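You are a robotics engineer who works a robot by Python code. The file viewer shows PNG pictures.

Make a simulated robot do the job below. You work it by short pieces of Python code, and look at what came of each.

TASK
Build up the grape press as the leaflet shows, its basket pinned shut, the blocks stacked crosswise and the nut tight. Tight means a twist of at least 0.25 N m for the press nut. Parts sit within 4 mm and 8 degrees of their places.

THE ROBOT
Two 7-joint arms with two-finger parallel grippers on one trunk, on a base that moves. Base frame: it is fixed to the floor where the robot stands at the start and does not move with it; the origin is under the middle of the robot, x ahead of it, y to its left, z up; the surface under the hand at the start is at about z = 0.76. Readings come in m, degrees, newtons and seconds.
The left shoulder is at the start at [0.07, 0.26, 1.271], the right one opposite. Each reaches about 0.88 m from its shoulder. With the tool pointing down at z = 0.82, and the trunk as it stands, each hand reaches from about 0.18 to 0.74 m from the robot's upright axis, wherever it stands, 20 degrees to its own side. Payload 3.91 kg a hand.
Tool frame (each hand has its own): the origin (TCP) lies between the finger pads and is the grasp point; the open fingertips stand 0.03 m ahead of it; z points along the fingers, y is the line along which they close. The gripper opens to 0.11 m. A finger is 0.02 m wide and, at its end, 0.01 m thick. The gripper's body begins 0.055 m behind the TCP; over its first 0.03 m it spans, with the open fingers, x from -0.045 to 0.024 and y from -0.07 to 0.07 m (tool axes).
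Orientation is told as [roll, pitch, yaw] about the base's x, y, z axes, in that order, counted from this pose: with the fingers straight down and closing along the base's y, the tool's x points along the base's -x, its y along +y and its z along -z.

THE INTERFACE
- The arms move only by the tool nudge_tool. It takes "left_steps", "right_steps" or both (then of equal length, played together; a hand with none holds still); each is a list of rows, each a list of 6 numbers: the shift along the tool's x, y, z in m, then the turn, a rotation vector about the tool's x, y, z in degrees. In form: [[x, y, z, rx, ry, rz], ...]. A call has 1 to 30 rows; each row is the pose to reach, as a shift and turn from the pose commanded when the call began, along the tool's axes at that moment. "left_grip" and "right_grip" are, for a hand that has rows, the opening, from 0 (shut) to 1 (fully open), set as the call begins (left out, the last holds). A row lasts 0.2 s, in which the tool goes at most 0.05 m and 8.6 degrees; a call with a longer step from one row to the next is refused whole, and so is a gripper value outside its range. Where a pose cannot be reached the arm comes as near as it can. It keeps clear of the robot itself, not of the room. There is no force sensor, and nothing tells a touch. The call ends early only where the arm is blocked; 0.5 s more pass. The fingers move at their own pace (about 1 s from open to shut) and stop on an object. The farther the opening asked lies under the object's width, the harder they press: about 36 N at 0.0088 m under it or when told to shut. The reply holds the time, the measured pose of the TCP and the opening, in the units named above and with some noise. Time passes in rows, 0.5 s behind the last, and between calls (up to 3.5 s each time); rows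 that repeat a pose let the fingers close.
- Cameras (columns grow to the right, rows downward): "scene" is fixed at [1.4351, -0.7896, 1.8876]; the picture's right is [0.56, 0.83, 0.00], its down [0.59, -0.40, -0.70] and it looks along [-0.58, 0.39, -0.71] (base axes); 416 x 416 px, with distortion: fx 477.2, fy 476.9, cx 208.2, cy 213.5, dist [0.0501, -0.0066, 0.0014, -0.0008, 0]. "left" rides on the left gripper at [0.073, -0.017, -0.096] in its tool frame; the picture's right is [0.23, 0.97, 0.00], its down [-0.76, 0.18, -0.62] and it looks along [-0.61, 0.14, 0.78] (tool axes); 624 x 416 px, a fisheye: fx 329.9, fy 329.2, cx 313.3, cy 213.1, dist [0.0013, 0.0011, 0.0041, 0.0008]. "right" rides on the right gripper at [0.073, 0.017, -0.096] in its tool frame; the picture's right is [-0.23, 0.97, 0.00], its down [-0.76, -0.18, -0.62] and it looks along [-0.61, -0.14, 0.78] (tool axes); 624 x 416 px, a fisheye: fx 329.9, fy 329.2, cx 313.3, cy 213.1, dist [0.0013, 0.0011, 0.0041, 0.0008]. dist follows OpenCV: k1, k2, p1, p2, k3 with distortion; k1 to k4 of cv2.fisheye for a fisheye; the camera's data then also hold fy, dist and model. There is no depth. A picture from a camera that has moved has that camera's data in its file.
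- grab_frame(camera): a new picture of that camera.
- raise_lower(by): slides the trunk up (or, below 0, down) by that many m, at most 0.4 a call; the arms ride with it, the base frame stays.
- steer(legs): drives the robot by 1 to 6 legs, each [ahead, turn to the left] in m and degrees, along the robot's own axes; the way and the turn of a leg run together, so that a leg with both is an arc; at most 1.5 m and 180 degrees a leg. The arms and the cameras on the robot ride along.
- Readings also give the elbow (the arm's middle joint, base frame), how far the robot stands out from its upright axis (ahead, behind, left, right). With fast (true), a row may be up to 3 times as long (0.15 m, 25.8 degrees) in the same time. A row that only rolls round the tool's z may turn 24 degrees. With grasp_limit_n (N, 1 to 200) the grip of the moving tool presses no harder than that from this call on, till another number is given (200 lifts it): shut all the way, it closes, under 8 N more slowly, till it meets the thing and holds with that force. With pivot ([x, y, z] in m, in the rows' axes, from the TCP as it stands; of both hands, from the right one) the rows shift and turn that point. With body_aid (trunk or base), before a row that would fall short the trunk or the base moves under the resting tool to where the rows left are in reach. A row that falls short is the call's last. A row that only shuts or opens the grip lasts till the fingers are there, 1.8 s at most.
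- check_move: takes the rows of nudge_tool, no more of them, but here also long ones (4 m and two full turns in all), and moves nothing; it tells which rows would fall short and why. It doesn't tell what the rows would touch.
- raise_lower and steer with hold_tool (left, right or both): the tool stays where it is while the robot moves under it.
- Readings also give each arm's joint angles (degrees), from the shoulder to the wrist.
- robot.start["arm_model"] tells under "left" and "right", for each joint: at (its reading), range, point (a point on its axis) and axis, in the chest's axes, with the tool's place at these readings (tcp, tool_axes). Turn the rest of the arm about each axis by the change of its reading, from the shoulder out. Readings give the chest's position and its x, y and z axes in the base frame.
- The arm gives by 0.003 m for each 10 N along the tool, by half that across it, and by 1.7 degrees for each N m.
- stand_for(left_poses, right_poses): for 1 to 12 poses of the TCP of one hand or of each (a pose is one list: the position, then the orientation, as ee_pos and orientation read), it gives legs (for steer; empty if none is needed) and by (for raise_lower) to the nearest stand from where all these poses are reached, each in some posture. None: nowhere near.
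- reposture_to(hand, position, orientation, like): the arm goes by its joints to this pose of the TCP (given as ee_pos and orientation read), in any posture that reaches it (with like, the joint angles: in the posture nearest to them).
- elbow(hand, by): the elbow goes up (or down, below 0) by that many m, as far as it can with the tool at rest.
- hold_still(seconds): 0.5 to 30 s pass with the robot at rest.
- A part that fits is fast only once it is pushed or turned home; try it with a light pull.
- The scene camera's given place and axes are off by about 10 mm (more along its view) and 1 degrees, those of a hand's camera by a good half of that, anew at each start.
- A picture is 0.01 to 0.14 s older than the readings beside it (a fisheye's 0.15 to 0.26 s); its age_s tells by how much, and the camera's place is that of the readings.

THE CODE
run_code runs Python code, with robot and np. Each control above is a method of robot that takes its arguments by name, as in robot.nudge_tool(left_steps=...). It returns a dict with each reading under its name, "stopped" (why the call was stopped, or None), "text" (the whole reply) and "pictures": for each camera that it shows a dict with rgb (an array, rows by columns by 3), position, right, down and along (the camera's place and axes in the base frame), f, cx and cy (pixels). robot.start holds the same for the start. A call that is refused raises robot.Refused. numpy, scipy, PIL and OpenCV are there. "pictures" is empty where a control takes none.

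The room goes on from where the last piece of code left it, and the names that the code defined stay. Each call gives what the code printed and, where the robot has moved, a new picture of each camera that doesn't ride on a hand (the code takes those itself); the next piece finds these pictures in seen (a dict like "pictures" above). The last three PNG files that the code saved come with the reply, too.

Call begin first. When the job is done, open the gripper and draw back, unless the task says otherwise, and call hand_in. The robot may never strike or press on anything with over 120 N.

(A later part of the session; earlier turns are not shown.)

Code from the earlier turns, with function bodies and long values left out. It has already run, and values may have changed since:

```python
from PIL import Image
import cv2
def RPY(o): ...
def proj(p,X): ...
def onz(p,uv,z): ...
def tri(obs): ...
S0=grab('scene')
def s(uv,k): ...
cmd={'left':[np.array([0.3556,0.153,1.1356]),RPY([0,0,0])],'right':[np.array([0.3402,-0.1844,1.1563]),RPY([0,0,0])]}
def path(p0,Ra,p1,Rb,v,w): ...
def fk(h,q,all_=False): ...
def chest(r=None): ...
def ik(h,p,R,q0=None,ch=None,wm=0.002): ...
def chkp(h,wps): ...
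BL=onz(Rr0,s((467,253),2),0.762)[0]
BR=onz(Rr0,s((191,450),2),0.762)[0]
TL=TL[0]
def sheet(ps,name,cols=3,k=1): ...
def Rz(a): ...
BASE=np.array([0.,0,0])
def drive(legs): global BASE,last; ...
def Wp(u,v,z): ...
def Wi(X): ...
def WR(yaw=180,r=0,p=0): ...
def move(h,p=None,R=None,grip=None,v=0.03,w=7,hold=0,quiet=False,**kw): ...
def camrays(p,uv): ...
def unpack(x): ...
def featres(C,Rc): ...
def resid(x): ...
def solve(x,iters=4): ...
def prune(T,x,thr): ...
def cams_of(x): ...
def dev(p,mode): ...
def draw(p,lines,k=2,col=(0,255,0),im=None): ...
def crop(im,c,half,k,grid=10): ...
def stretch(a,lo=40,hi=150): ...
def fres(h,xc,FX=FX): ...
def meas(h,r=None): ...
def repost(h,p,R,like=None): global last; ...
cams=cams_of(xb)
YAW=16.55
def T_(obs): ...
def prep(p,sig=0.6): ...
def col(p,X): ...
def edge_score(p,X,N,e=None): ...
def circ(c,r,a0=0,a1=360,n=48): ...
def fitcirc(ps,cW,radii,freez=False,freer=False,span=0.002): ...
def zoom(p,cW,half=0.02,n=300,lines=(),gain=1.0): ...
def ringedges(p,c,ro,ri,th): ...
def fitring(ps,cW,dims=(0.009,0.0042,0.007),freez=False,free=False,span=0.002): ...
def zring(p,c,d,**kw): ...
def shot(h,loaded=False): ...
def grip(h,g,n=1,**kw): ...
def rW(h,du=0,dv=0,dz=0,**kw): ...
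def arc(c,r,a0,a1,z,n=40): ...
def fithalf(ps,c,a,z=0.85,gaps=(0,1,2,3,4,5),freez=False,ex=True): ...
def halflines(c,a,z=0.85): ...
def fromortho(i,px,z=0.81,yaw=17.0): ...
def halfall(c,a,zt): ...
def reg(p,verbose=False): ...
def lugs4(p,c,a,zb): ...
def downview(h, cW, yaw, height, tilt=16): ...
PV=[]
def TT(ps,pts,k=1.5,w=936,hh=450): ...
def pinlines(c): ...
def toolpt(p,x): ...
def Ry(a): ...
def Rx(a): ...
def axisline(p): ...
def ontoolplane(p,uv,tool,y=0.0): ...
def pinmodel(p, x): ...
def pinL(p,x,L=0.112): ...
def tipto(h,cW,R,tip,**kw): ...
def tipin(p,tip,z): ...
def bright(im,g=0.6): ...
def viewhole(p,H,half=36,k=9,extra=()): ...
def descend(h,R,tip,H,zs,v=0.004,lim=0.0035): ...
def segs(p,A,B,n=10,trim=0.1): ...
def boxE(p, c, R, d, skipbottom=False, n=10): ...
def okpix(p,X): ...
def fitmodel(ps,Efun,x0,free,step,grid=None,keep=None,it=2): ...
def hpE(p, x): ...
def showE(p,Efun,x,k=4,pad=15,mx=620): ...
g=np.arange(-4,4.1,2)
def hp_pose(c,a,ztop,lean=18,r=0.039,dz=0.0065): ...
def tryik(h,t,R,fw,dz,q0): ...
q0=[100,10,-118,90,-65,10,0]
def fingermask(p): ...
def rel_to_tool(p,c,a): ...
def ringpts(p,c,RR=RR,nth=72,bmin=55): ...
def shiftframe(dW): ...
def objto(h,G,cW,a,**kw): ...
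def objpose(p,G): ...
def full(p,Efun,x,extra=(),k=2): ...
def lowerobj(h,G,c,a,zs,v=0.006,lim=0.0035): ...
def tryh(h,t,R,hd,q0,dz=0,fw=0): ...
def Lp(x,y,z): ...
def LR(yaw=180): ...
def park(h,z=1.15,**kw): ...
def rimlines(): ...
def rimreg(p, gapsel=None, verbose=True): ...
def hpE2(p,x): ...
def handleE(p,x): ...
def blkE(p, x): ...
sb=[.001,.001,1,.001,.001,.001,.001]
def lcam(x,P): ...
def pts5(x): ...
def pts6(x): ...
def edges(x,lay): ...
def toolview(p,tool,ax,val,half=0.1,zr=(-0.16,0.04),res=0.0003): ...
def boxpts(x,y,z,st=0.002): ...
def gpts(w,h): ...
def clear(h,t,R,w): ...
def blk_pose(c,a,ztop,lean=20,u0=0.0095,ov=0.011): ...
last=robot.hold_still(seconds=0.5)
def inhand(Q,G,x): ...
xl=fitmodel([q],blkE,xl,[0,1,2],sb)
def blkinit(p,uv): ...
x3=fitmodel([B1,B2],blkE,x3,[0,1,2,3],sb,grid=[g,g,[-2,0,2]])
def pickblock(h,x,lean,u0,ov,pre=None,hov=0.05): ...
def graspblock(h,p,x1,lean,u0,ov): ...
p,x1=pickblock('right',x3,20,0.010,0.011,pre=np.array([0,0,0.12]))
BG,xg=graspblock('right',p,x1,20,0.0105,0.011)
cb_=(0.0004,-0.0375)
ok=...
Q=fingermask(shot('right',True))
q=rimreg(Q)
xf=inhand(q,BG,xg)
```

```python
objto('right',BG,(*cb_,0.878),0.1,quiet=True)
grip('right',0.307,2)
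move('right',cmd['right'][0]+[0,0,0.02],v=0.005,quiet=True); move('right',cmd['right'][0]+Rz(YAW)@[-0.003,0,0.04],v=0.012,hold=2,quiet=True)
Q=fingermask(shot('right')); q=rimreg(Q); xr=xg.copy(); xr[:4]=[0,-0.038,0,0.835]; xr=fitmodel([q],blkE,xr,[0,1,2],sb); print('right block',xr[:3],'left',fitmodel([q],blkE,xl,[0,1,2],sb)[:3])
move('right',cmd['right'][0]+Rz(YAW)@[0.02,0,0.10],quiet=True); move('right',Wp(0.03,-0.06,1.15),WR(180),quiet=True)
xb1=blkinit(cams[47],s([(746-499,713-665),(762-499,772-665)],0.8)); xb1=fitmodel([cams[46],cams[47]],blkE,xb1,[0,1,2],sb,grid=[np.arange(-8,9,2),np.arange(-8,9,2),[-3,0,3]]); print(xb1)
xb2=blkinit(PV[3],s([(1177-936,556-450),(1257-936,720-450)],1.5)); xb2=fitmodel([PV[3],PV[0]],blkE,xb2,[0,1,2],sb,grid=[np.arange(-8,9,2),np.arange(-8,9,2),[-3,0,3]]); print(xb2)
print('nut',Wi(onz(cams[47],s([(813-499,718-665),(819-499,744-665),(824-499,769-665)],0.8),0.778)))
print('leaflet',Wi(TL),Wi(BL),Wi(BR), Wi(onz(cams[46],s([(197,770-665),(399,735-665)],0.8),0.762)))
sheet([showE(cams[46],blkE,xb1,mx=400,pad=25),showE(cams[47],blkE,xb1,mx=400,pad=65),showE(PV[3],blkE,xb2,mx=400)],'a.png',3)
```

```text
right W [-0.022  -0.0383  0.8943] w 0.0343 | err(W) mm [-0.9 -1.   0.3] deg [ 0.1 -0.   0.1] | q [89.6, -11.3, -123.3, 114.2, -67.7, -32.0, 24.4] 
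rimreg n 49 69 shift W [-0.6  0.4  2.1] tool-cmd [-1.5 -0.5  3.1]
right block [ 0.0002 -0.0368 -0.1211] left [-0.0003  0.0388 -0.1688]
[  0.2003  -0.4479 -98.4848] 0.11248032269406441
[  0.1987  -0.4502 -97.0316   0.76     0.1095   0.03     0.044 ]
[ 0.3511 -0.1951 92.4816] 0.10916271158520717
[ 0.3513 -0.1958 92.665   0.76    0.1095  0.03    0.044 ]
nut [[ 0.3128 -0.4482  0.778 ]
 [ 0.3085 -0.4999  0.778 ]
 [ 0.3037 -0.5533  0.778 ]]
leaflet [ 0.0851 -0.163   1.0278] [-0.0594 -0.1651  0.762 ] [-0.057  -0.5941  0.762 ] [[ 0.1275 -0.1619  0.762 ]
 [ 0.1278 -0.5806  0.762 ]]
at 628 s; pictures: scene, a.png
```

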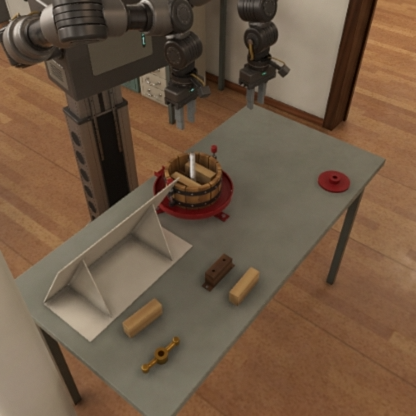

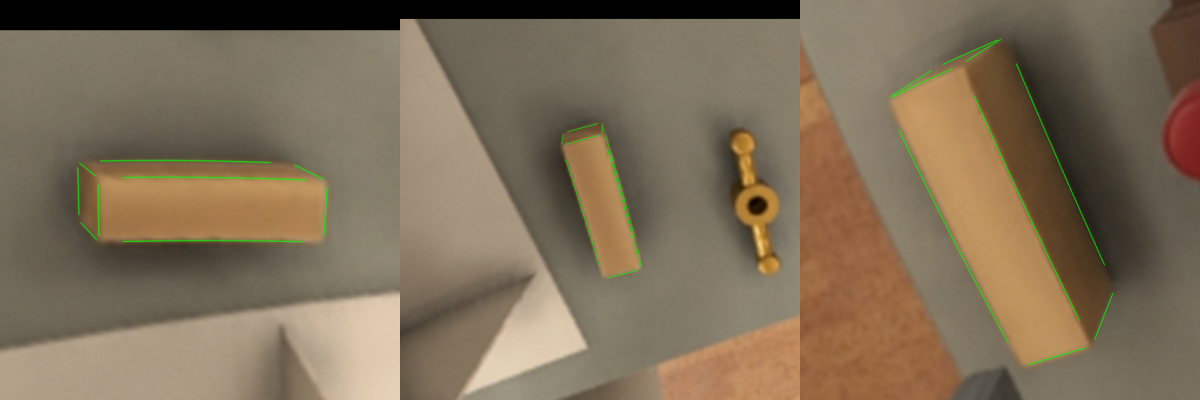

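```python
EDGE=np.linspace(Wp(0.086,-0.163,1.028),Wp(0.088,-0.594,1.028),60)
def armclear(h,q,ch=None):
    cp,cR=ch or chest(); p,R,pts=fk(h,q,True); P=np.vstack([np.linspace(a,b,25) for a,b in ((pts[1],pts[3]),(pts[3],pts[4]),(pts[4],pts[5]),(pts[5],p-0.055*R[:,2]))])@cR.T+cp
    return np.linalg.norm(P[:,None]-EDGE[None],axis=2).min()
def standchest(u,v,hd,dz=0): return (Wp(u,v,1.27+dz),Rz(YAW+hd))
print(Wi([*BASE[:2],0]))
T_b1=blk_pose(xb1[:2],83,0.804,0,0.022,0.018); T_b2=blk_pose(xb2[:2],92.7,0.804,0,0.022,0.018); T_n=(Wp(0.3085,-0.5,0.795),WR(270))
for u,v,hd,dz in [(-0.404,0.03,25,0),(-0.404,0.03,40,0),(-0.35,0.03,20,0),(-0.35,0.03,35,0),(-0.35,0.03,35,0.05),(-0.35,-0.15,0,0),(-0.35,-0.15,20,0),(-0.35,-0.15,20,0.06),(-0.38,-0.15,30,0)]:
    o=[]
    for n,(t,R) in (('b1',T_b1),('b2',T_b2),('nut',T_n),('press',(Wp(0,0,0.99),WR(180)))):
        ch=standchest(u,v,hd,dz); q,e,m=ik('right',t,R,q0[:6]+[-90],ch); o.append(f"{n}: {e*1000:.0f}mm m{m:.0f} clr{armclear('right',q,ch)*1000:.0f}")
    print(u,v,hd,dz,' | '.join(o))
```

```text
[-0.4032  0.0319  0.    ]
-0.404 0.03 25 0 b1: 0mm m17 clr106 | b2: 0mm m23 clr165 | nut: 1mm m0 clr68 | press: 0mm m4 clr185
-0.404 0.03 40 0 b1: 0mm m37 clr102 | b2: 0mm m26 clr188 | nut: 0mm m23 clr116 | press: 33mm m0 clr190
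-0.35 0.03 20 0 b1: 0mm m19 clr108 | b2: 0mm m27 clr184 | nut: 0mm m12 clr136 | press: 0mm m0 clr185
-0.35 0.03 35 0 b1: 0mm m35 clr106 | b2: 0mm m26 clr194 | nut: 0mm m12 clr155 | press: 45mm m0 clr200
-0.35 0.03 35 0.05 b1: 0mm m30 clr106 | b2: 0mm m30 clr215 | nut: 0mm m22 clr156 | press: 28mm m0 clr193
-0.35 -0.15 0 0 b1: 0mm m24 clr109 | b2: 32mm m0 clr108 | nut: 0mm m9 clr114 | press: 4mm m0 clr182
-0.35 -0.15 20 0 b1: 0mm m24 clr111 | b2: 0mm m24 clr175 | nut: 0mm m26 clr154 | press: 0mm m16 clr185
-0.35 -0.15 20 0.06 b1: 0mm m30 clr111 | b2: 0mm m21 clr178 | nut: 0mm m24 clr164 | press: 0mm m15 clr185
-0.38 -0.15 30 0 b1: 0mm m27 clr111 | b2: 0mm m25 clr181 | nut: 0mm m24 clr155 | press: 0mm m23 clr185
at 628 s; pictures: none, as the robot has not moved
```

```python
def turnto(hd):
    drive([[0,YAW+hd-BASE[2]]])
    for h in cmd: repost(h,cmd[h][0],cmd[h][1])
print(clear('right',*blk_pose([0.038,0],90,0.9235,0,0.022,0.018),0.04))
park('left',1.15); park('right',1.15)
turnto(25)
move('right',Wp(0.25,-0.15,1.12),WR(240),quiet=True)
p,x1=pickblock('right',xb2,0,0.022,0.018,pre=np.array([0,0,0.2]),hov=0.06)
print(armclear('right',last['right_joint angles']))
Image.fromarray(showE(p,blkE,x1,mx=500,pad=30)).save('a.png')
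```

```text
{'f+': (51.1, 6.1, 85.6), 'f-': (4.4, 42.7, 66.1), 'body': (18.5, 88.5, 70.4), 'cam': (55.6, 122.5, 99.4)}
base [ 0.0532 -0.252  41.9   ] None
left W [-0.1099  0.4576  1.1505] w 0.0342 | err(W) mm [ 1.3 -2.1  0.5] deg [0.1 0.2 0.1] | q [130.0, 36.0, -121.9, 123.1, -67.5, 23.0, -7.3] 
right W [ 0.1164 -0.011   1.1505] w 0.0343 | err(W) mm [ 4.9 -0.7  0.5] deg [-0.2  0.2  0. ] | q [126.6, 36.9, -117.0, 121.9, -71.8, 22.6, -8.4] 
left W [-0.1114  0.461   1.1504] w 0.0342 | err(W) mm [-0.2  1.4  0.4] deg [0.1 0.  0. ] | q [128.5, 37.0, -118.9, 123.0, -70.3, 22.9, -7.8] 
right W [ 0.1108 -0.0095  1.1503] w 0.0343 | err(W) mm [-0.7  0.7  0.3] deg [-0.2  0.2  0. ] | q [127.3, 36.6, -117.9, 122.9, -70.7, 22.5, -7.2] 
hover fit [ 0.3498 -0.1963 92.0333  0.7624] delta [-1.5396 -0.4512 -0.6317  2.4329]
0.21680761466572718
at 641 s; pictures: scene, a.png
```

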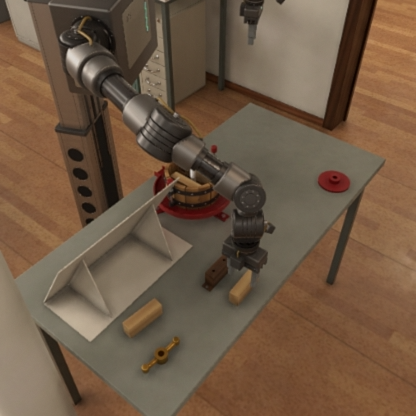

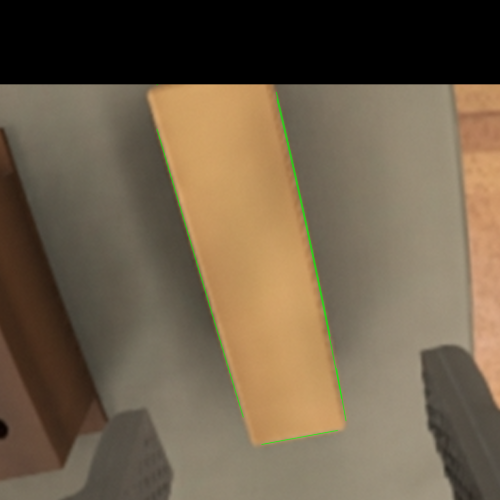

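```python
x1[3]=0.7605; x1=fitmodel([p],blkE,x1,[0,1,2],sb); print(x1[:3])
def graspblock(h,p,x1,lean,u0,ov,free=[0,1,2]):
    t,R=blk_pose(x1[:2],x1[2],x1[3]+x1[6],lean,u0,ov); t=t-0.5*(p['tool'][0]-p['cmd'][0])
    move(h,t,R,v=0.012,hold=1)
    grip(h,0.0,3,grasp_limit_n=40); Pg=fingermask(shot(h))
    xg=fitmodel([Pg],blkE,x1,free,sb); print('grasp fit',xg[:4])
    G=rel_to_tool(Pg,[xg[0],xg[1],xg[3]+xg[6]],xg[2]); print('tip in block',G[1].T@(np.array([0,0,0.03])-G[0]))
    move(h,t+[0,0,0.02],v=0.008,quiet=True); return G,xg
BG,xg=graspblock('right',p,x1,0,0.022,0.018)
objto('right',BG,(0.34,-0.19,0.96),90,quiet=True)
objto('right',BG,(0.25,-0.03,1.03),90,quiet=True)
objto('right',BG,(0.045,0.0,1.03),90,quiet=True)
objto('right',BG,(0.039,0.0,0.96),90,v=0.012,hold=2); Q=fingermask(shot('right'))
def nothidden(Q,xf):
    # points not hidden behind the held block
    c=Wp(xf[0],xf[1],xf[3]+xf[6]/2); R=Rz(YAW+xf[2]); P=c+np.array([[a,b,d] for a in(-.056,.056) for b in(-.016,.016) for d in(-.023,.023)])@R.T
    hull=cv2.convexHull(proj(Q,P).astype(np.float32))
    return lambda X:np.array([cv2.pointPolygonTest(hull,tuple(map(float,u)),True)<-3 for u in proj(Q,X)])
xf=xg.copy(); c,e=objpose(Q,BG); xf[:4]=[c[0],c[1],e[2],c[2]-0.044]
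q=rimreg(Q,nothidden(Q,xf)); xf=inhand(q,BG,xg)
Image.fromarray(full(q,blkE,xf,rimlines())[:600]).save('a.png')
```

```text
[ 0.3496 -0.1976 92.035 ]
right W [ 0.35   -0.2209  0.8155] w 0.0602 | err(W) mm [ 0.2 -1.2 -0.9] deg [-0.  -0.   0.1] | q [77.1, 37.9, -128.6, 40.2, -48.7, 25.7, -141.1] 
right W [ 0.3504 -0.2206  0.8154] w 0.0294 | err(W) mm [ 0.6 -0.9 -1. ] deg [-0.1  0.2  0. ] | q [77.0, 37.8, -128.7, 39.9, -48.7, 25.9, -141.1] 
grasp fit [ 0.3495 -0.1959 91.9333  0.7605]
tip in block [-0.0245  0.0001 -0.0186]
right W [ 0.0377 -0.0229  0.9727] w 0.0294 | err(W) mm [-1.2  1.6  1.3] deg [-0.1  0.1  0.1] | q [100.0, 34.5, -118.9, 134.3, -67.4, -9.5, -59.1] 
rimreg n 31 47 shift W [-0.24  0.51  0.53] tool-cmd [-1.1  1.3  1.1]
pred [ 0.0379  0.0013 90.0607  0.9171] fit [ 0.0381  0.0018 90.0749  0.9176]
at 653 s; pictures: scene, a.png
```

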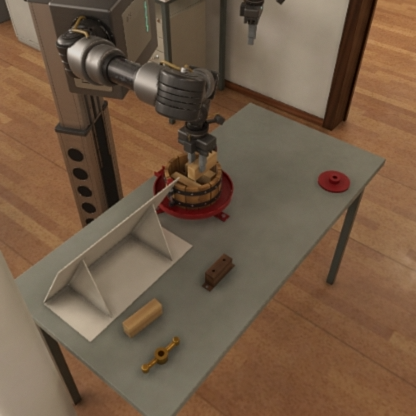

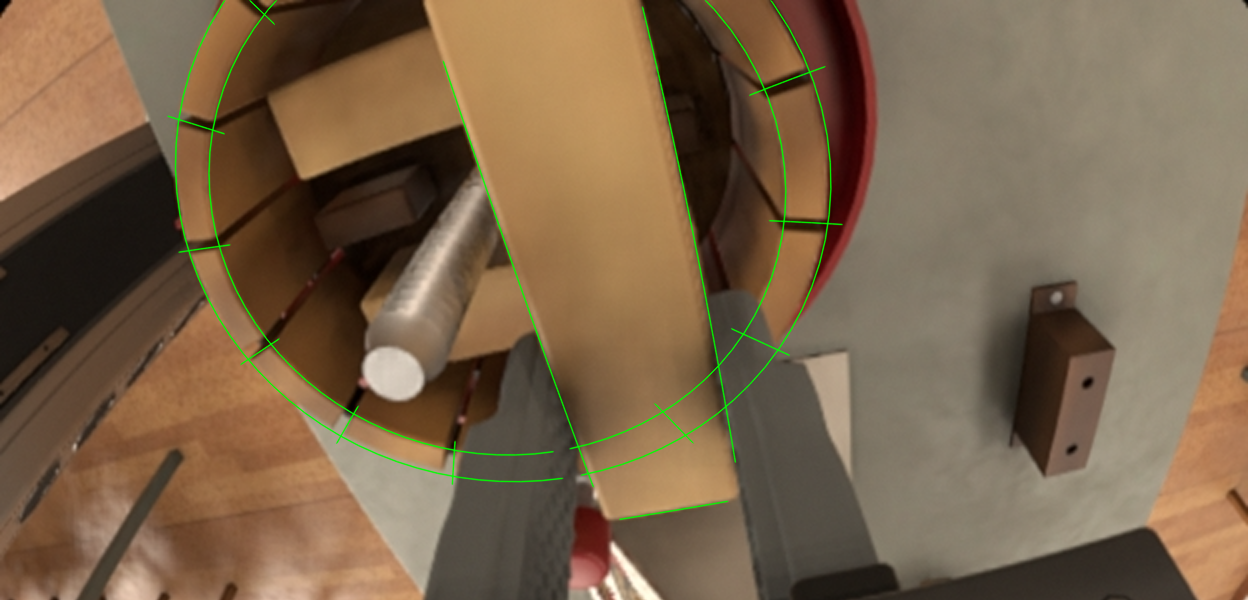

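```python
cb_=(0.0383,-0.001)
ok=lowerobj('right',BG,cb_,90,[0.950,0.938,0.929])
if ok: ok=lowerobj('right',BG,cb_,90,[0.924,0.921,0.919],v=0.003,lim=0.0025)
Q=fingermask(shot('right',True)); c,e=objpose(Q,BG); xf[:4]=[c[0],c[1],e[2],c[2]-0.044]
q=rimreg(Q,nothidden(Q,xf)); xf=inhand(q,BG,xg)
```

```text
right W [ 0.0385 -0.0253  0.9618] w 0.0294 | err(W) mm [0.2 0.2 0.4] deg [-0.1  0.1  0.1] | q [98.4, 34.6, -119.3, 133.5, -67.1, -11.0, -60.0] 
right W [ 0.0402 -0.0253  0.9501] w 0.0294 | err(W) mm [1.9 0.2 0.7] deg [-0.2  0.2  0. ] | q [96.4, 34.5, -119.7, 132.2, -66.7, -12.8, -61.2] 
right W [ 0.038  -0.0252  0.9399] w 0.0294 | err(W) mm [-0.3  0.3 -0.5] deg [-0.1  0.2  0.1] | q [95.0, 34.3, -120.0, 131.2, -66.3, -13.9, -62.0] 
right W [ 0.0378 -0.025   0.9358] w 0.0294 | err(W) mm [-0.4  0.5  0.4] deg [-0.1  0.1  0. ] | q [94.3, 34.3, -120.1, 130.8, -66.1, -14.6, -62.4] 
right W [ 0.0376 -0.0251  0.9354] w 0.0294 | err(W) mm [-0.7  0.4  3. ] deg [ 0.1 -0.1  0. ] | q [94.2, 34.2, -120.1, 130.8, -66.1, -15.0, -62.4] 
resist at 0.921
rimreg n 33 49 shift W [-0.71  1.05 -0.16] tool-cmd [-1.   1.3  2.6]
pred [ 0.0373  0.0003 90.0386  0.8796] fit [ 0.0374  0.0003 90.0158  0.8796]
at 657 s; pictures: scene
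```

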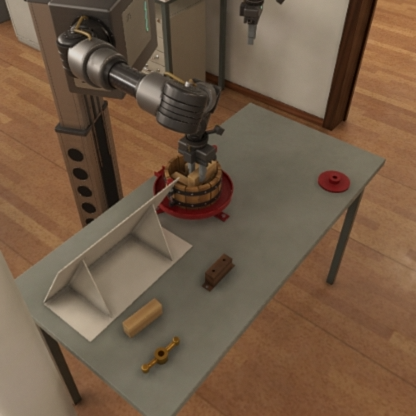

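```python
objto('right',BG,(*cb_,0.923),90,quiet=True)
grip('right',0.325,2)
move('right',cmd['right'][0]+[0,0,0.025],v=0.006,quiet=True); move('right',cmd['right'][0]+[0,0,0.09],v=0.02,quiet=True)
move('right',Wp(0.05,0.0,1.05),WR(200),grip=1.0,hold=3); Q=fingermask(shot('right'))
xu1=xg.copy(); xu1[:4]=[0.0375,0,90,0.8795]; q=rimreg(Q,nothidden(Q,xu1)); xu1=fitmodel([q],blkE,xu1,[0,1,2,3],sb); print('back block',xu1[:4])
im=showE(q,blkE,xu1,mx=600,pad=60)
move('right',Wp(0.2,-0.1,1.13),WR(250),quiet=True); move('right',Wp(0.21,-0.47,1.13),WR(263),quiet=True)
xb1[2]=83
move('right',Wp(0.21,-0.47,1.0),hold=2); print('clr',armclear('right',last['right_joint angles'])); NV1=fingermask(shot('right'))
p,x1=pickblock('right',xb1,0,0.022,0.018,hov=0.09)
print('clr',armclear('right',last['right_joint angles']),last['right_joint angles'])
sheet([im,showE(p,blkE,x1,mx=600,pad=30)],'a.png',2)
```

```text
right W [ 0.0388 -0.0264  0.9343] w 0.0364 | err(W) mm [ 0.5 -0.9 -0.1] deg [-0.1 -0.   0. ] | q [94.4, 34.1, -121.1, 130.5, -65.2, -15.1, -62.8] 
right W [0.0515 0.0009 1.0493] w 0.1098 | err(W) mm [ 1.5  0.9 -0.7] deg [0.1 0.3 0. ] | q [111.6, 33.1, -115.1, 134.1, -68.2, 4.3, 13.3] 
rimreg n 70 86 shift W [-0.25 -0.02  0.07] tool-cmd [ 0.6  0.5 -0.1]
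back block [ 0.0378  0.0012 90.2724  0.8804]
Traceback (most recent call last):
  File "code114", line 8, in <module>
    move('right',Wp(0.2,-0.1,1.13),WR(250),quiet=True); move('right',Wp(0.21,-0.47,1.13),WR(263),quiet=True)
                                                        ~~~~^^^^^^^^^^^^^^^^^^^^^^^^^^^^^^^^^^^^^^^^^^^^^^^^
  File "code24", line 37, in move
    return play(h,ps,grip,quiet,**kw)
  File "code24", line 11, in play
    if 'every row is in reach' not in r['text']: raise Short(r['text'])
                                                 ^^^^^^^^^^^^^^^^^^^^^^
Short: right hand would fall short: row 7, 8, 9, 10, 11, 12, 13 (row 7: joint 3, 5 at its end (1 is at the shoulder); short by 0.007 m and 0.0 degrees; another posture of the arm reaches the last pose; with body_aid the robot looks for a place from which the rows are in reach)
at 667 s; pictures: scene
```

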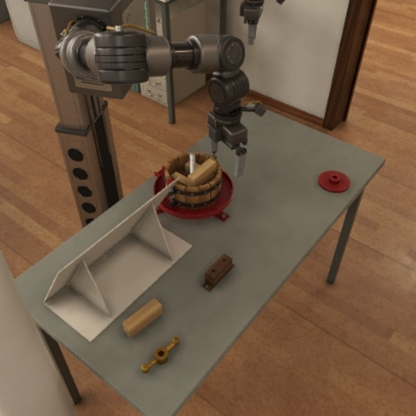

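```python
def simpath(h,wps):
    q=np.array(last[h+'_joint angles']); p0,Ra=cmd[h]
    for p1,Rb in wps:
        cl=9;em=0
        for p_,R_ in path(p0,Ra,p1,Rb,0.06,15):
            q,e,m=ik(h,p_,R_,q); cl=min(cl,armclear(h,q)); em=max(em,e)
        print(Wi(p1).round(3),'q',q.round(),'minclr',round(cl,3),'err',round(em,4)); p0,Ra=p1,Rb
    chkp(h,wps)
xb1[2]=83
t,R=blk_pose(xb1[:2],83,0.804,0,0.022,0.018)
wps=[(Wp(0.23,-0.15,1.02),WR(263)),(Wp(0.22,-0.46,1.0),WR(263)),(t+[0,0,0.09],R),(t,R)]
simpath('right',wps)
```

```text
[ 0.23 -0.15  1.02] q [ 111.   54. -125.  102.  -70.    8. -102.] minclr 0.152 err 0.0
[ 0.22 -0.46  1.  ] q [ 101.   85. -108.   75.  -83.    3. -158.] minclr 0.135 err 0.0
[ 0.196 -0.472  0.906] q [  66.   86.  -90.   76.  -66.    4. -157.] minclr 0.109 err 0.0
[ 0.196 -0.472  0.816] q [  58.   78. -100.   67.  -49.    9. -155.] minclr 0.107 err 0.0
every row is in reach
at 667 s; pictures: scene
```

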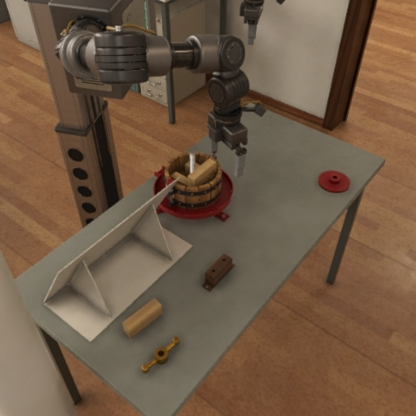

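```python
def clr(h='right'): c=armclear(h,last[h+'_joint angles']); print('  clr',round(c,3),'elbow W',Wi(last[h+'_elbow']).round(2)); return c
for w_ in wps[:2]: move('right',*w_,hold=2); clr()
NV1=fingermask(shot('right'))
move('right',Wp(0.20,-0.47,0.95),R,grip=0.55); assert clr()>0.09
p,x1=pickblock('right',xb1,0,0.022,0.018,hov=0.10); clr()
sheet([NV1['rgb'][:300],cv2.resize(full(p,blkE,x1),(624,416))[:300]],'a.png',2,1.4)
```

```text
right W [ 0.2297 -0.1502  1.0204] w 0.1098 | err(W) mm [-0.3 -0.2  0.4] deg [-0.1  0.  -0. ] | q [114.4, 52.9, -130.5, 102.1, -67.1, 9.9, -101.5] 
  clr 0.152 elbow W [ 0.11 -0.33  1.37]
right W [ 0.2182 -0.4593  1.0013] w 0.1098 | err(W) mm [-1.8  0.7  1.3] deg [-0.1  0.  -0.1] | q [121.3, 84.4, -131.8, 76.2, -80.4, 5.3, -156.4] 
  clr 0.135 elbow W [-0.01 -0.49  1.3 ]
right W [ 0.1995 -0.4696  0.9498] w 0.0604 | err(W) mm [-0.5  0.4 -0.2] deg [-0.1  0.1 -0.1] | q [113.7, 86.8, -132.4, 78.4, -72.0, 5.0, -155.7] 
  clr 0.112 elbow W [-0.02 -0.49  1.28]
hover fit [ 0.199  -0.4432 82.9341  0.7618] delta [ 0.2886  6.9736 -0.0659  1.7605]
  clr 0.108 elbow W [-0.02 -0.49  1.28]
at 674 s; pictures: scene, a.png
```

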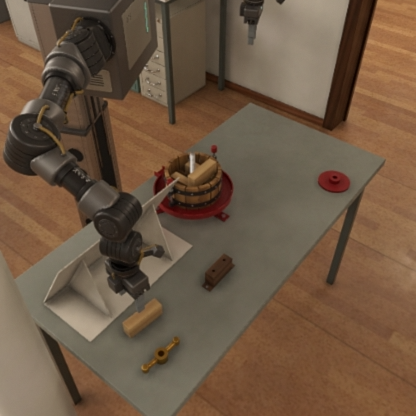

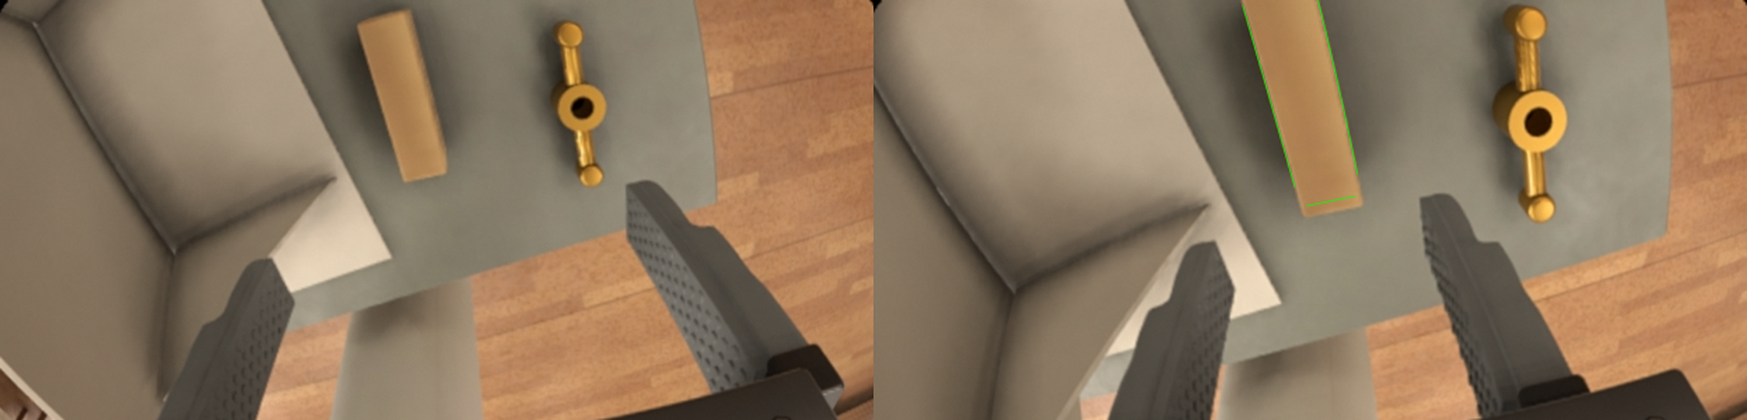

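```python
NV2=p
x1=fitmodel([NV1,p],blkE,xb1,[0,1,2,3],sb,grid=[[-1,0,1],[-2,-1,0,1,2],[0]]); print(x1[:4])
Image.fromarray(showE(p,blkE,x1,mx=500,pad=30)).save('a.png')
t,R=blk_pose(x1[:2],x1[2],x1[3]+x1[6],0,0.022,0.018)
for dz in (0.07,0.045):
    move('right',t+[0,0,dz],R,v=0.015); assert clr()>0.075
```

```text
[ 0.1982 -0.4491 82.9007  0.7618]
right W [ 0.1964 -0.4703  0.8877] w 0.0604 | err(W) mm [ 0.9  0.6 -0.1] deg [0.  0.1 0. ] | q [101.5, 83.6, -135.4, 76.9, -57.0, 8.5, -152.3] 
  clr 0.108 elbow W [-0.01 -0.48  1.27]
right W [ 0.1942 -0.4716  0.8629] w 0.0604 | err(W) mm [-1.3 -0.7  0.1] deg [0.  0.1 0. ] | q [94.7, 81.9, -134.1, 75.5, -51.6, 9.8, -150.8] 
  clr 0.107 elbow W [ 0.   -0.47  1.26]
at 676 s; pictures: scene, a.png
```

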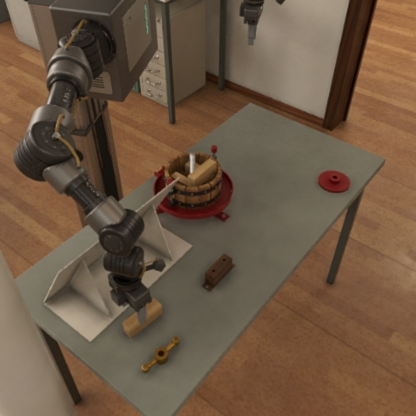

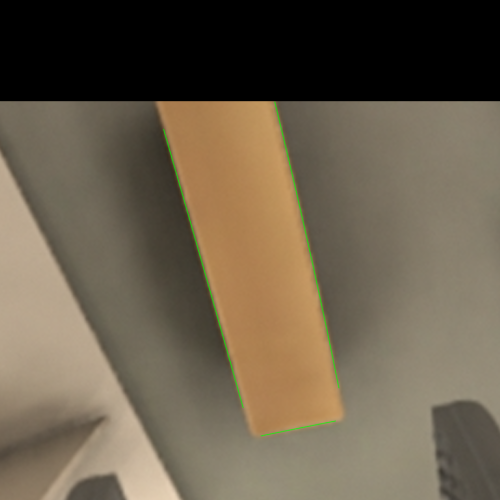

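```python
BG,xg=graspblock('right',p,x1,0,0.022,0.018)
objto('right',BG,(0.215,-0.44,0.96),83,quiet=True); clr()
objto('right',BG,(0.23,-0.13,1.02),85,quiet=True); clr()
objto('right',BG,(0.13,0.0,1.13),90,quiet=True); clr()
turnto(0)
objto('right',BG,(-0.04,-0.02,1.12),90,quiet=True)
objto('right',BG,(-0.04,0.0,1.03),90,quiet=True)
objto('right',BG,(-0.039,0.0,0.975),90,v=0.012,hold=2); Q=fingermask(shot('right'))
c,e=objpose(Q,BG); xf=xg.copy(); xf[:4]=[c[0],c[1],e[2],c[2]-0.044]
n1,n2=nothidden(Q,xf),nothidden(Q,xu1); q=rimreg(Q,lambda X:n1(X)&n2(X)); xf=inhand(q,BG,xg)
print('back block',fitmodel([q],blkE,xu1,[0,1,2],sb)[:3])
Image.fromarray(full(q,blkE,xf,rimlines()+[e[0] for e in blkE(q,xu1)])[:600]).save('a.png')
```

```text
right W [ 0.1952 -0.4711  0.8174] w 0.0604 | err(W) mm [-0.8 -0.2 -0.5] deg [-0.1  0.2 -0.1] | q [83.1, 77.4, -132.8, 71.0, -41.9, 12.9, -147.6] 
right W [ 0.1952 -0.4713  0.8175] w 0.0293 | err(W) mm [-0.7 -0.4 -0.4] deg [-0.1  0.1 -0.1] | q [83.0, 77.3, -132.8, 70.8, -41.8, 13.0, -147.6] 
grasp fit [ 0.1987 -0.4484 82.8926  0.7618]
tip in block [-0.0232  0.0002 -0.0181]
  clr 0.125 elbow W [-0.02 -0.49  1.28]
  clr 0.155 elbow W [ 0.1  -0.35  1.35]
  clr 0.222 elbow W [ 0.1  -0.26  1.45]
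base [ 0.0538 -0.2526 17.5   ] None
left W [0.0395 0.2982 1.1505] w 0.0342 | err(W) mm [-0.  -0.5  0.5] deg [ 0.2  0.1 -0.1] | q [129.4, 37.1, -118.6, 122.9, -70.8, 24.1, -7.9] 
right W [ 0.0594 -0.2402  1.1408] w 0.0293 | err(W) mm [-0.   0.4 -1.1] deg [ 0.1 -0.  -0.4] | q [126.6, 38.8, -118.1, 120.2, -72.8, 22.3, -76.6] 
left W [0.04   0.2986 1.1498] w 0.0342 | err(W) mm [ 0.5 -0.1 -0.2] deg [ 0.1  0.1 -0. ] | q [130.9, 36.3, -120.9, 123.1, -68.6, 24.4, -7.5] 
right W [ 0.0603 -0.2409  1.142 ] w 0.0293 | err(W) mm [ 0.8 -0.3  0.1] deg [-0.   0.   0.2] | q [128.9, 38.0, -121.8, 120.1, -69.8, 22.8, -77.1] 
right W [-0.0396 -0.0234  0.9878] w 0.0293 | err(W) mm [-0.4 -0.2  0.9] deg [ 0.  -0.1  0.1] | q [107.1, 1.9, -118.1, 126.2, -58.0, -1.4, -59.5] 
rimreg n 26 24 shift W [ 1.35 -0.45 -0.55] tool-cmd [ 1.1 -0.9 -0.3]
pred [-0.0379 -0.0009 89.9837  0.9307] fit [-0.038  -0.0018 89.832   0.9302]
back block [ 0.0386  0.0014 90.0609]
at 696 s; pictures: scene, a.png
```

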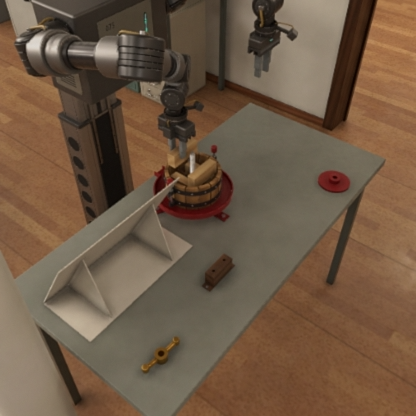

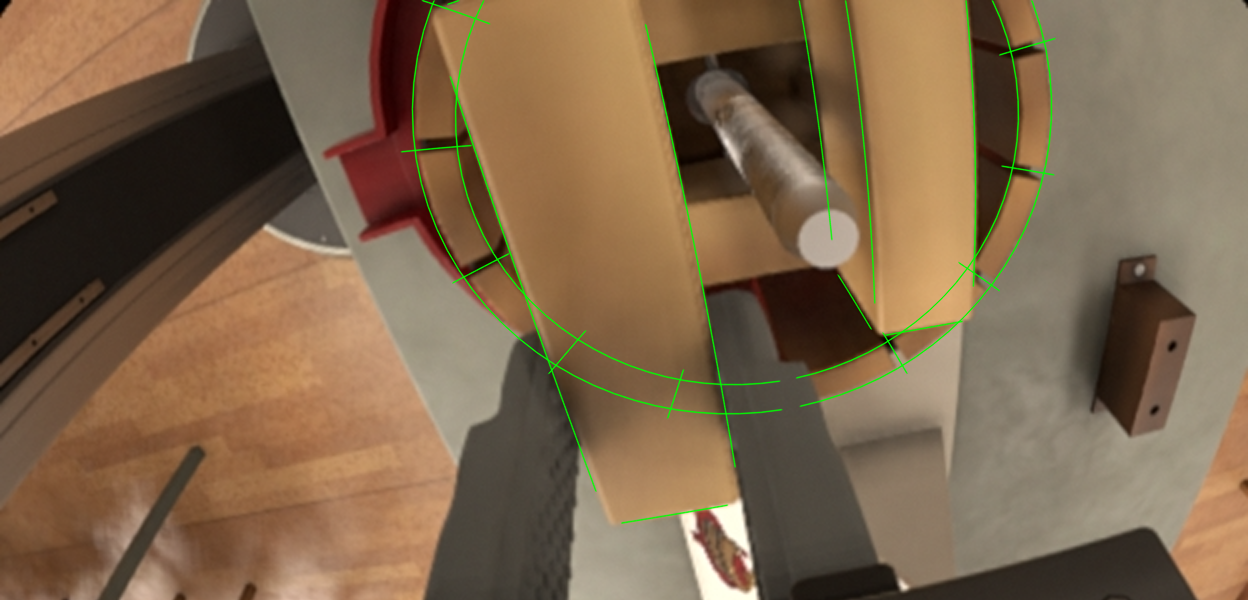

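```python
cb_=(-0.0386,0.0015)
ok=lowerobj('right',BG,cb_,90.1,[0.950,0.938,0.929])
if ok: ok=lowerobj('right',BG,cb_,90.1,[0.924,0.921,0.919],v=0.003,lim=0.0025)
Q=fingermask(shot('right',True)); c,e=objpose(Q,BG); xf[:4]=[c[0],c[1],e[2],c[2]-0.044]
n1,n2=nothidden(Q,xf),nothidden(Q,xu1); q=rimreg(Q,lambda X:n1(X)&n2(X)); xf=inhand(q,BG,xg); print('back block',fitmodel([q],blkE,xu1,[0,1,2],sb)[:3])
```

```text
right W [-0.0382 -0.0229  0.9625] w 0.0293 | err(W) mm [ 0.6 -1.2  0.6] deg [ 0.1 -0.1 -0. ] | q [103.7, 1.2, -119.9, 124.1, -57.8, -4.3, -61.0] 
right W [-0.039  -0.0213  0.9499] w 0.0293 | err(W) mm [-0.2  0.4 -0. ] deg [ 0.1 -0.1 -0. ] | q [101.9, 0.7, -120.8, 123.0, -57.6, -5.8, -61.8] 
right W [-0.0367 -0.0236  0.9408] w 0.0293 | err(W) mm [ 2.  -1.9 -0.1] deg [ 0.1 -0.1 -0. ] | q [100.8, 0.8, -121.6, 122.4, -57.5, -6.7, -62.5] 
right W [-0.038  -0.0222  0.9369] w 0.0293 | err(W) mm [ 0.8 -0.5  1. ] deg [ 0.1 -0.1 -0. ] | q [100.2, 0.6, -121.9, 122.0, -57.4, -7.2, -62.8] 
right W [-0.038  -0.022   0.9367] w 0.0293 | err(W) mm [ 0.7 -0.3  3.8] deg [ 0.1 -0.2 -0. ] | q [100.1, 0.6, -121.9, 121.8, -57.5, -7.2, -63.0] 
resist at 0.921
rimreg n 25 32 shift W [0.07 0.08 0.43] tool-cmd [ 0.6 -0.6  4.3]
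pred [-0.0379  0.0009 89.9762  0.8814] fit [-0.038  -0.0002 89.8183  0.881 ]
back block [ 0.0384  0.0009 90.1266]
at 700 s; pictures: scene
```

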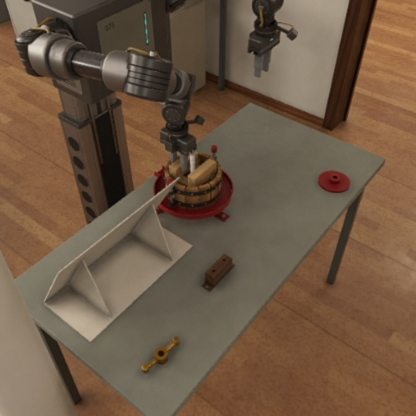

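```python
objto('right',BG,(*cb_,0.924),90.1,quiet=True)
grip('right',0.325,2)
move('right',cmd['right'][0]+[0,0,0.025],v=0.006,quiet=True); move('right',cmd['right'][0]+[0,0,0.09],v=0.02,quiet=True)
xu2=xf.copy(); TV=[]
def spindle(q): return fitcirc([q],[0,0,0.9706],[0.0052],span=0.003)[0]
for (u,v,z),y in [((0.0,0.0,1.06),180),((0.0,0.0,1.06),90)]:
    move('right',Wp(u,v,z),WR(y)@Ry(6),grip=1.0,hold=3,quiet=True); Q=fingermask(shot('right'))
    n1,n2=nothidden(Q,xu2),nothidden(Q,xu1); q=rimreg(Q,lambda X:n1(X)&n2(X)); TV.append(q)
    print('back',fitmodel([q],blkE,xu1,[0,1,2,3],sb)[:4],'front',fitmodel([q],blkE,xu2,[0,1,2,3],sb)[:4],'spindle',spindle(q))
sheet([zoom(q,np.array([0,0,0.9245]),0.13,700,gain=1.3) for q in TV],'a.png',2)
```

```text
right W [-0.038  -0.0222  0.9362] w 0.0362 | err(W) mm [ 0.8 -0.5  0.3] deg [ 0.  -0.1 -0. ] | q [100.1, 0.6, -121.8, 121.7, -57.5, -7.1, -63.0] 
rimreg n 57 73 shift W [ 0.14  0.42 -0.19] tool-cmd [ 0.1  0.9 -0.3]
back [ 0.0378  0.001  90.0973  0.8805] front [-0.0378  0.0002 90.2148  0.8801] spindle [-0.0006  0.0002  0.9706]
rimreg n 62 73 shift W [-0.45  0.63 -0.72] tool-cmd [ 0.6  0.8 -1. ]
back [ 0.038   0.0009 90.2348  0.8799] front [-0.0373 -0.0005 89.6036  0.8811] spindle [-0.0002  0.0009  0.9706]
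at 711 s; pictures: scene, a.png
```

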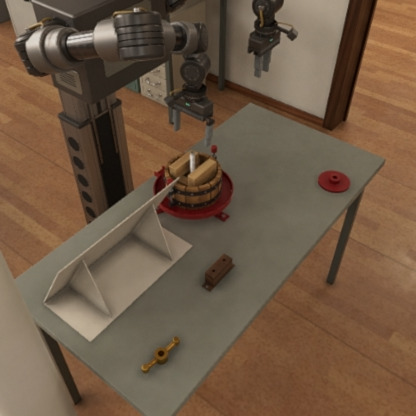

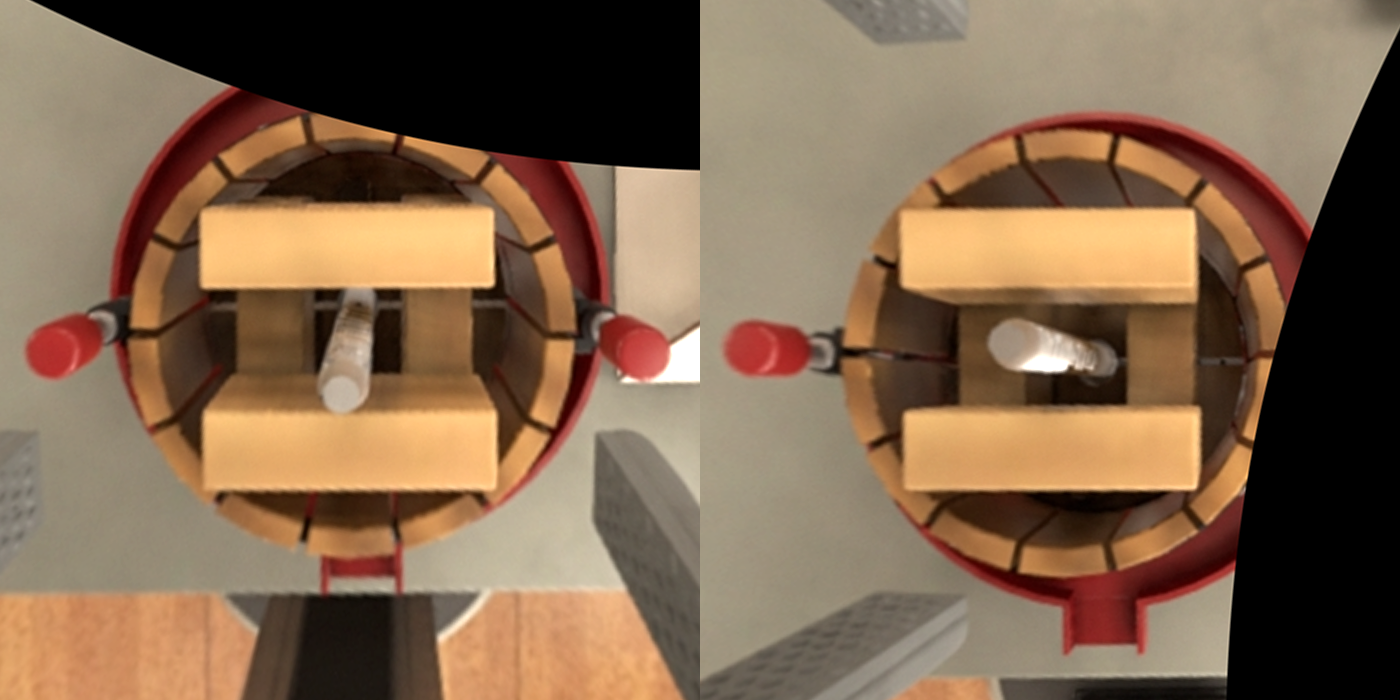

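```python
def cylE(p,c,r,h,top=True):
    d=Wi(p['position'])-Wi(c); a=np.degrees(np.arctan2(d[1],d[0])); E=[circ(c,r,0,352,44)] if top else []
    if np.hypot(d[0],d[1])>r*1.2:
        w=np.degrees(np.arccos(r/np.hypot(d[0],d[1])))-8; E.append(circ(c-[0,0,h],r,a-w,a+w,16))
    return E
def ppE(p,x):
    # u,v,zbottom,R,t,rhub,Htot,rhole
    return cylE(p,Wp(x[0],x[1],x[2]+x[4]),x[3],x[4])+cylE(p,Wp(x[0],x[1],x[2]+x[6]),x[5],x[6]-x[4])+[circ(Wp(x[0],x[1],x[2]+x[6]),x[7],0,345,24)]
X,e=tri([(cams[28],s((178,514-435),1.5)),(cams[31],s((1100-936,27),1.5)),(cams[27],s((1364,460),2.5)),(cams[23],s((55,183),1.5))]); print(Wi(X),e)
ps=[cams[i] for i in (28,31,27,23)]; sp=[.001]*8
xp_=fitmodel(ps,ppE,[*Wi(X)[:2],0.76,0.055,0.008,0.019,X[2]-0.76,0.009],[3,4,5,7],sp,grid=[np.arange(-6,7,1.5),[-2,0,2],[-2,0,2],[-1,0,1]])
xp_=fitmodel(ps,ppE,xp_,[0,1,3,4,5,6,7],sp); print(xp_)
ims=[showE(p,ppE,xp_,mx=400) for p in ps]
X,e=tri([(NV1,s((582,107),1.4)),(NV2,s((1538-874,121),1.4)),(cams[47],s((819-499,744-665),0.8))]); print('nut top',Wi(X),e)
for a,b,c in [((569,34),(1527-874,23),(813-499,718-665)),((591,175),(1541-874,208),(824-499,769-665))]:
    X2,e=tri([(NV1,s(a,1.4)),(NV2,s(b,1.4)),(cams[47],s(c,0.8))]); print('knob',Wi(X2),e)
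sheet(ims,'a.png',4); sheet([zoom(NV2,np.array([*Wi(X)[:2],0.785]),0.07,700,gain=1.2),crop(S0,(161,355),28,12,0)[:700,:700] if False else cv2.resize(crop(S0,(161,355),28,12,0),(700,700))],'b.png',2)
```

```text
[0.3267 0.384  0.7836] [0.0001, 0.0003, 0.0003, 0.0004]
[0.3264 0.3841 0.76   0.0556 0.0079 0.0198 0.024  0.0084]
nut top [ 0.3074 -0.4959  0.7866] [0.0004, 0.0002, 0.0005]
knob [ 0.3114 -0.4445  0.7865] [0.0007, 0.0008, 0.0012]
knob [ 0.3026 -0.5477  0.788 ] [0.0002, 0.0001, 0.0003]
at 711 s; pictures: a.png, b.png
```

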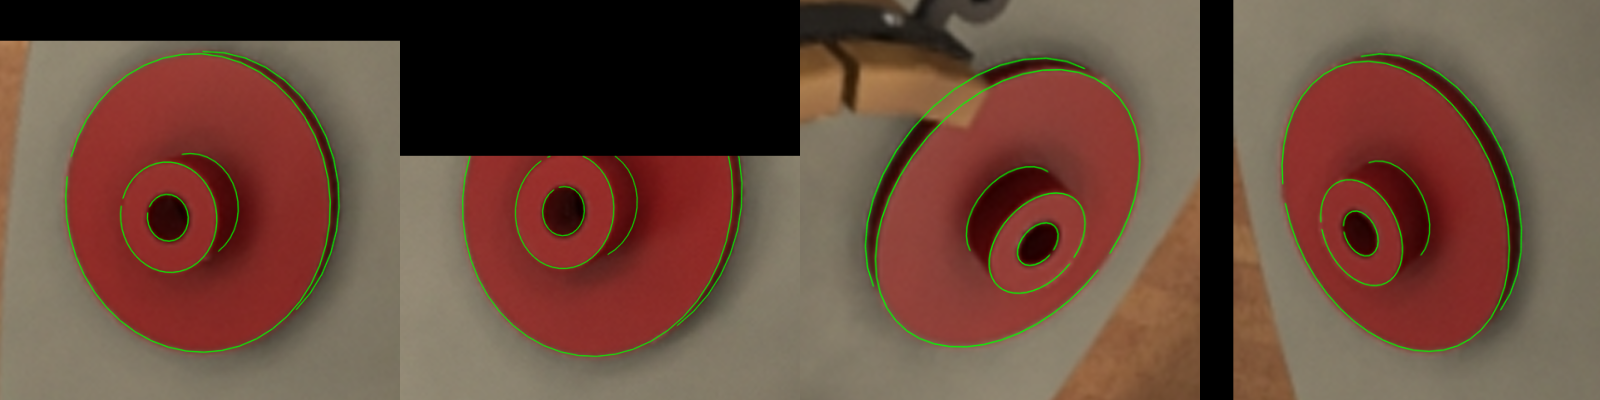

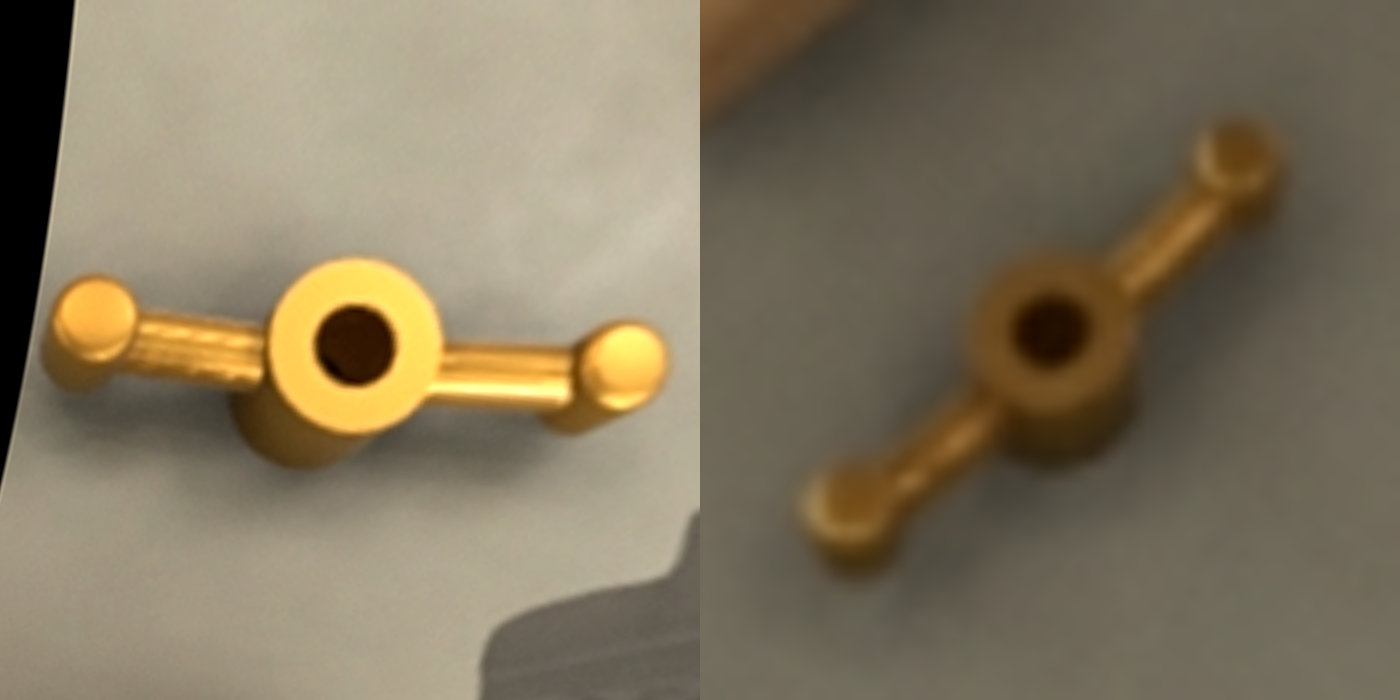

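```python
move('right',Wp(0.02,-0.03,1.15),WR(170),quiet=True); park('right',1.15); park('left',1.15,grip=0.7)
turnto(-25)
move('left',Wp(0.25,0.33,1.0),WR(150),quiet=True)
move('left',Wp(xp_[0],xp_[1],0.87),WR(150),hold=3); robot.hold_still(seconds=0.5); p=fingermask(shot('left'))
x1=fitmodel([p],ppE,xp_,[0,1,2],sp,grid=[g,g]); print(x1[:3],(p['tool'][0]-p['cmd'][0])@Rz(YAW)*1000)
Image.fromarray(showE(p,ppE,x1,mx=500)).save('a.png')
```

```text
base [ 0.0569 -0.253  -8.6   ] None
left W [0.1117 0.0793 1.1497] w 0.0776 | err(W) mm [-2.9  5.1 -0.3] deg [0.2 0.  0.2] | q [130.8, 36.3, -120.8, 123.1, -68.7, 24.3, -7.5] 
right W [-0.1078 -0.3931  1.1495] w 0.11 | err(W) mm [-1.4  3.5 -0.5] deg [-0.  -0.1  0.3] | q [130.0, 36.1, -120.2, 122.9, -68.9, 23.7, -7.5] 
left W [0.1146 0.0746 1.1505] w 0.0776 | err(W) mm [0.  0.5 0.5] deg [0.2 0.  0.2] | q [130.3, 35.4, -120.6, 122.1, -68.6, 24.4, -7.6] 
right W [-0.1056 -0.3972  1.1509] w 0.11 | err(W) mm [ 0.8 -0.6  0.9] deg [ 0.  -0.   0.3] | q [129.9, 36.3, -120.5, 122.0, -69.2, 23.8, -8.6] 
left W [0.3262 0.3836 0.8706] w 0.0776 | err(W) mm [-0.3 -0.5  0.6] deg [-0.  0.  0.] | q [87.4, 55.0, -125.6, 55.4, -56.8, 19.0, -88.3] 
[0.327  0.3831 0.7596] [-0.1951 -0.1376  0.3356]
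at 726 s; pictures: scene, a.png
```

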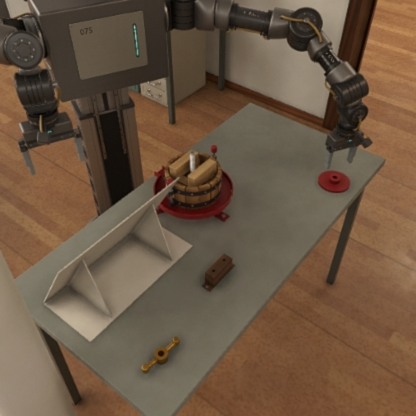

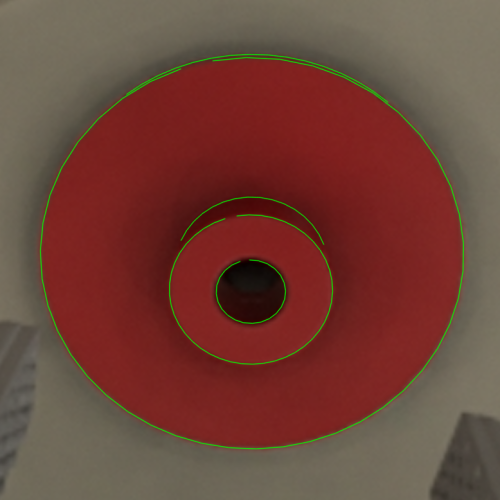

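```python
move('left',Wp(x1[0],x1[1],x1[2]+0.008+0.0025+0.03),v=0.012,hold=1)
grip('left',0.0,3,grasp_limit_n=45); Pg=fingermask(shot('left'))
xg=fitmodel([Pg],ppE,x1,[0,1,2],sp); print(xg[:3])
PG=(rel_to_tool(Pg,xg[:3],0)[0],RPY([0,0,180]).T); print(PG[0])
move('left',cmd['left'][0]+[0,0,0.02],v=0.008,quiet=True)
move('left',Wp(0.22,0.28,1.0),WR(170),quiet=True)
SPV=[]
for (u,v,z),y in [((0.06,0.085,1.06),180),((-0.035,0.06,1.07),180),((-0.05,-0.045,1.07),150)]:
    move('left',Wp(u,v,z),WR(y),hold=3); Q=fingermask(shot('left')); SPV.append(Q); print('spindle',spindle(Q))
sheet([draw(Q,[circ(Wp(0,0,0.9706),0.0052)[0]],k=1)[:280] for Q in SPV],'a.png',3)
```

```text
left W [0.3274 0.3831 0.7992] w 0.0776 | err(W) mm [ 0.4  0.1 -0.9] deg [-0.  0.  0.] | q [75.9, 49.2, -124.8, 44.5, -48.6, 23.0, -87.8] 
left W [0.3275 0.3835 0.7994] w 0.0394 | err(W) mm [ 0.5  0.4 -0.7] deg [-0.   0.   0.1] | q [75.9, 49.3, -124.8, 44.6, -48.6, 22.9, -87.8] 
[0.3273 0.3829 0.7595]
[0.0004 0.0003 0.0401]
left W [0.0607 0.0845 1.0613] w 0.0394 | err(W) mm [ 0.7 -0.5  1.3] deg [-0.2  0.  -0.1] | q [115.9, 36.8, -114.2, 135.4, -69.9, 8.9, 30.6] 
spindle [0.0027 0.0021 0.9706]
Traceback (most recent call last):
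  File "code123", line 10, in <module>
    move('left',Wp(u,v,z),WR(y),hold=3); Q=fingermask(shot('left')); SPV.append(Q); print('spindle',spindle(Q))
    ~~~~^^^^^^^^^^^^^^^^^^^^^^^^^^^^^^^
  File "code24", line 37, in move
    return play(h,ps,grip,quiet,**kw)
  File "code24", line 11, in play
    if 'every row is in reach' not in r['text']: raise Short(r['text'])
                                                 ^^^^^^^^^^^^^^^^^^^^^^
Short: left hand would fall short: row 3, 4, 5, 6, 7 (row 3: joint 3, 4 at its end (1 is at the shoulder); short by 0.008 m and 0.0 degrees; the last pose is in reach with the trunk moved by 0.1 m; with body_aid the robot looks for a place from which the rows are in reach)
at 736 s; pictures: scene
```

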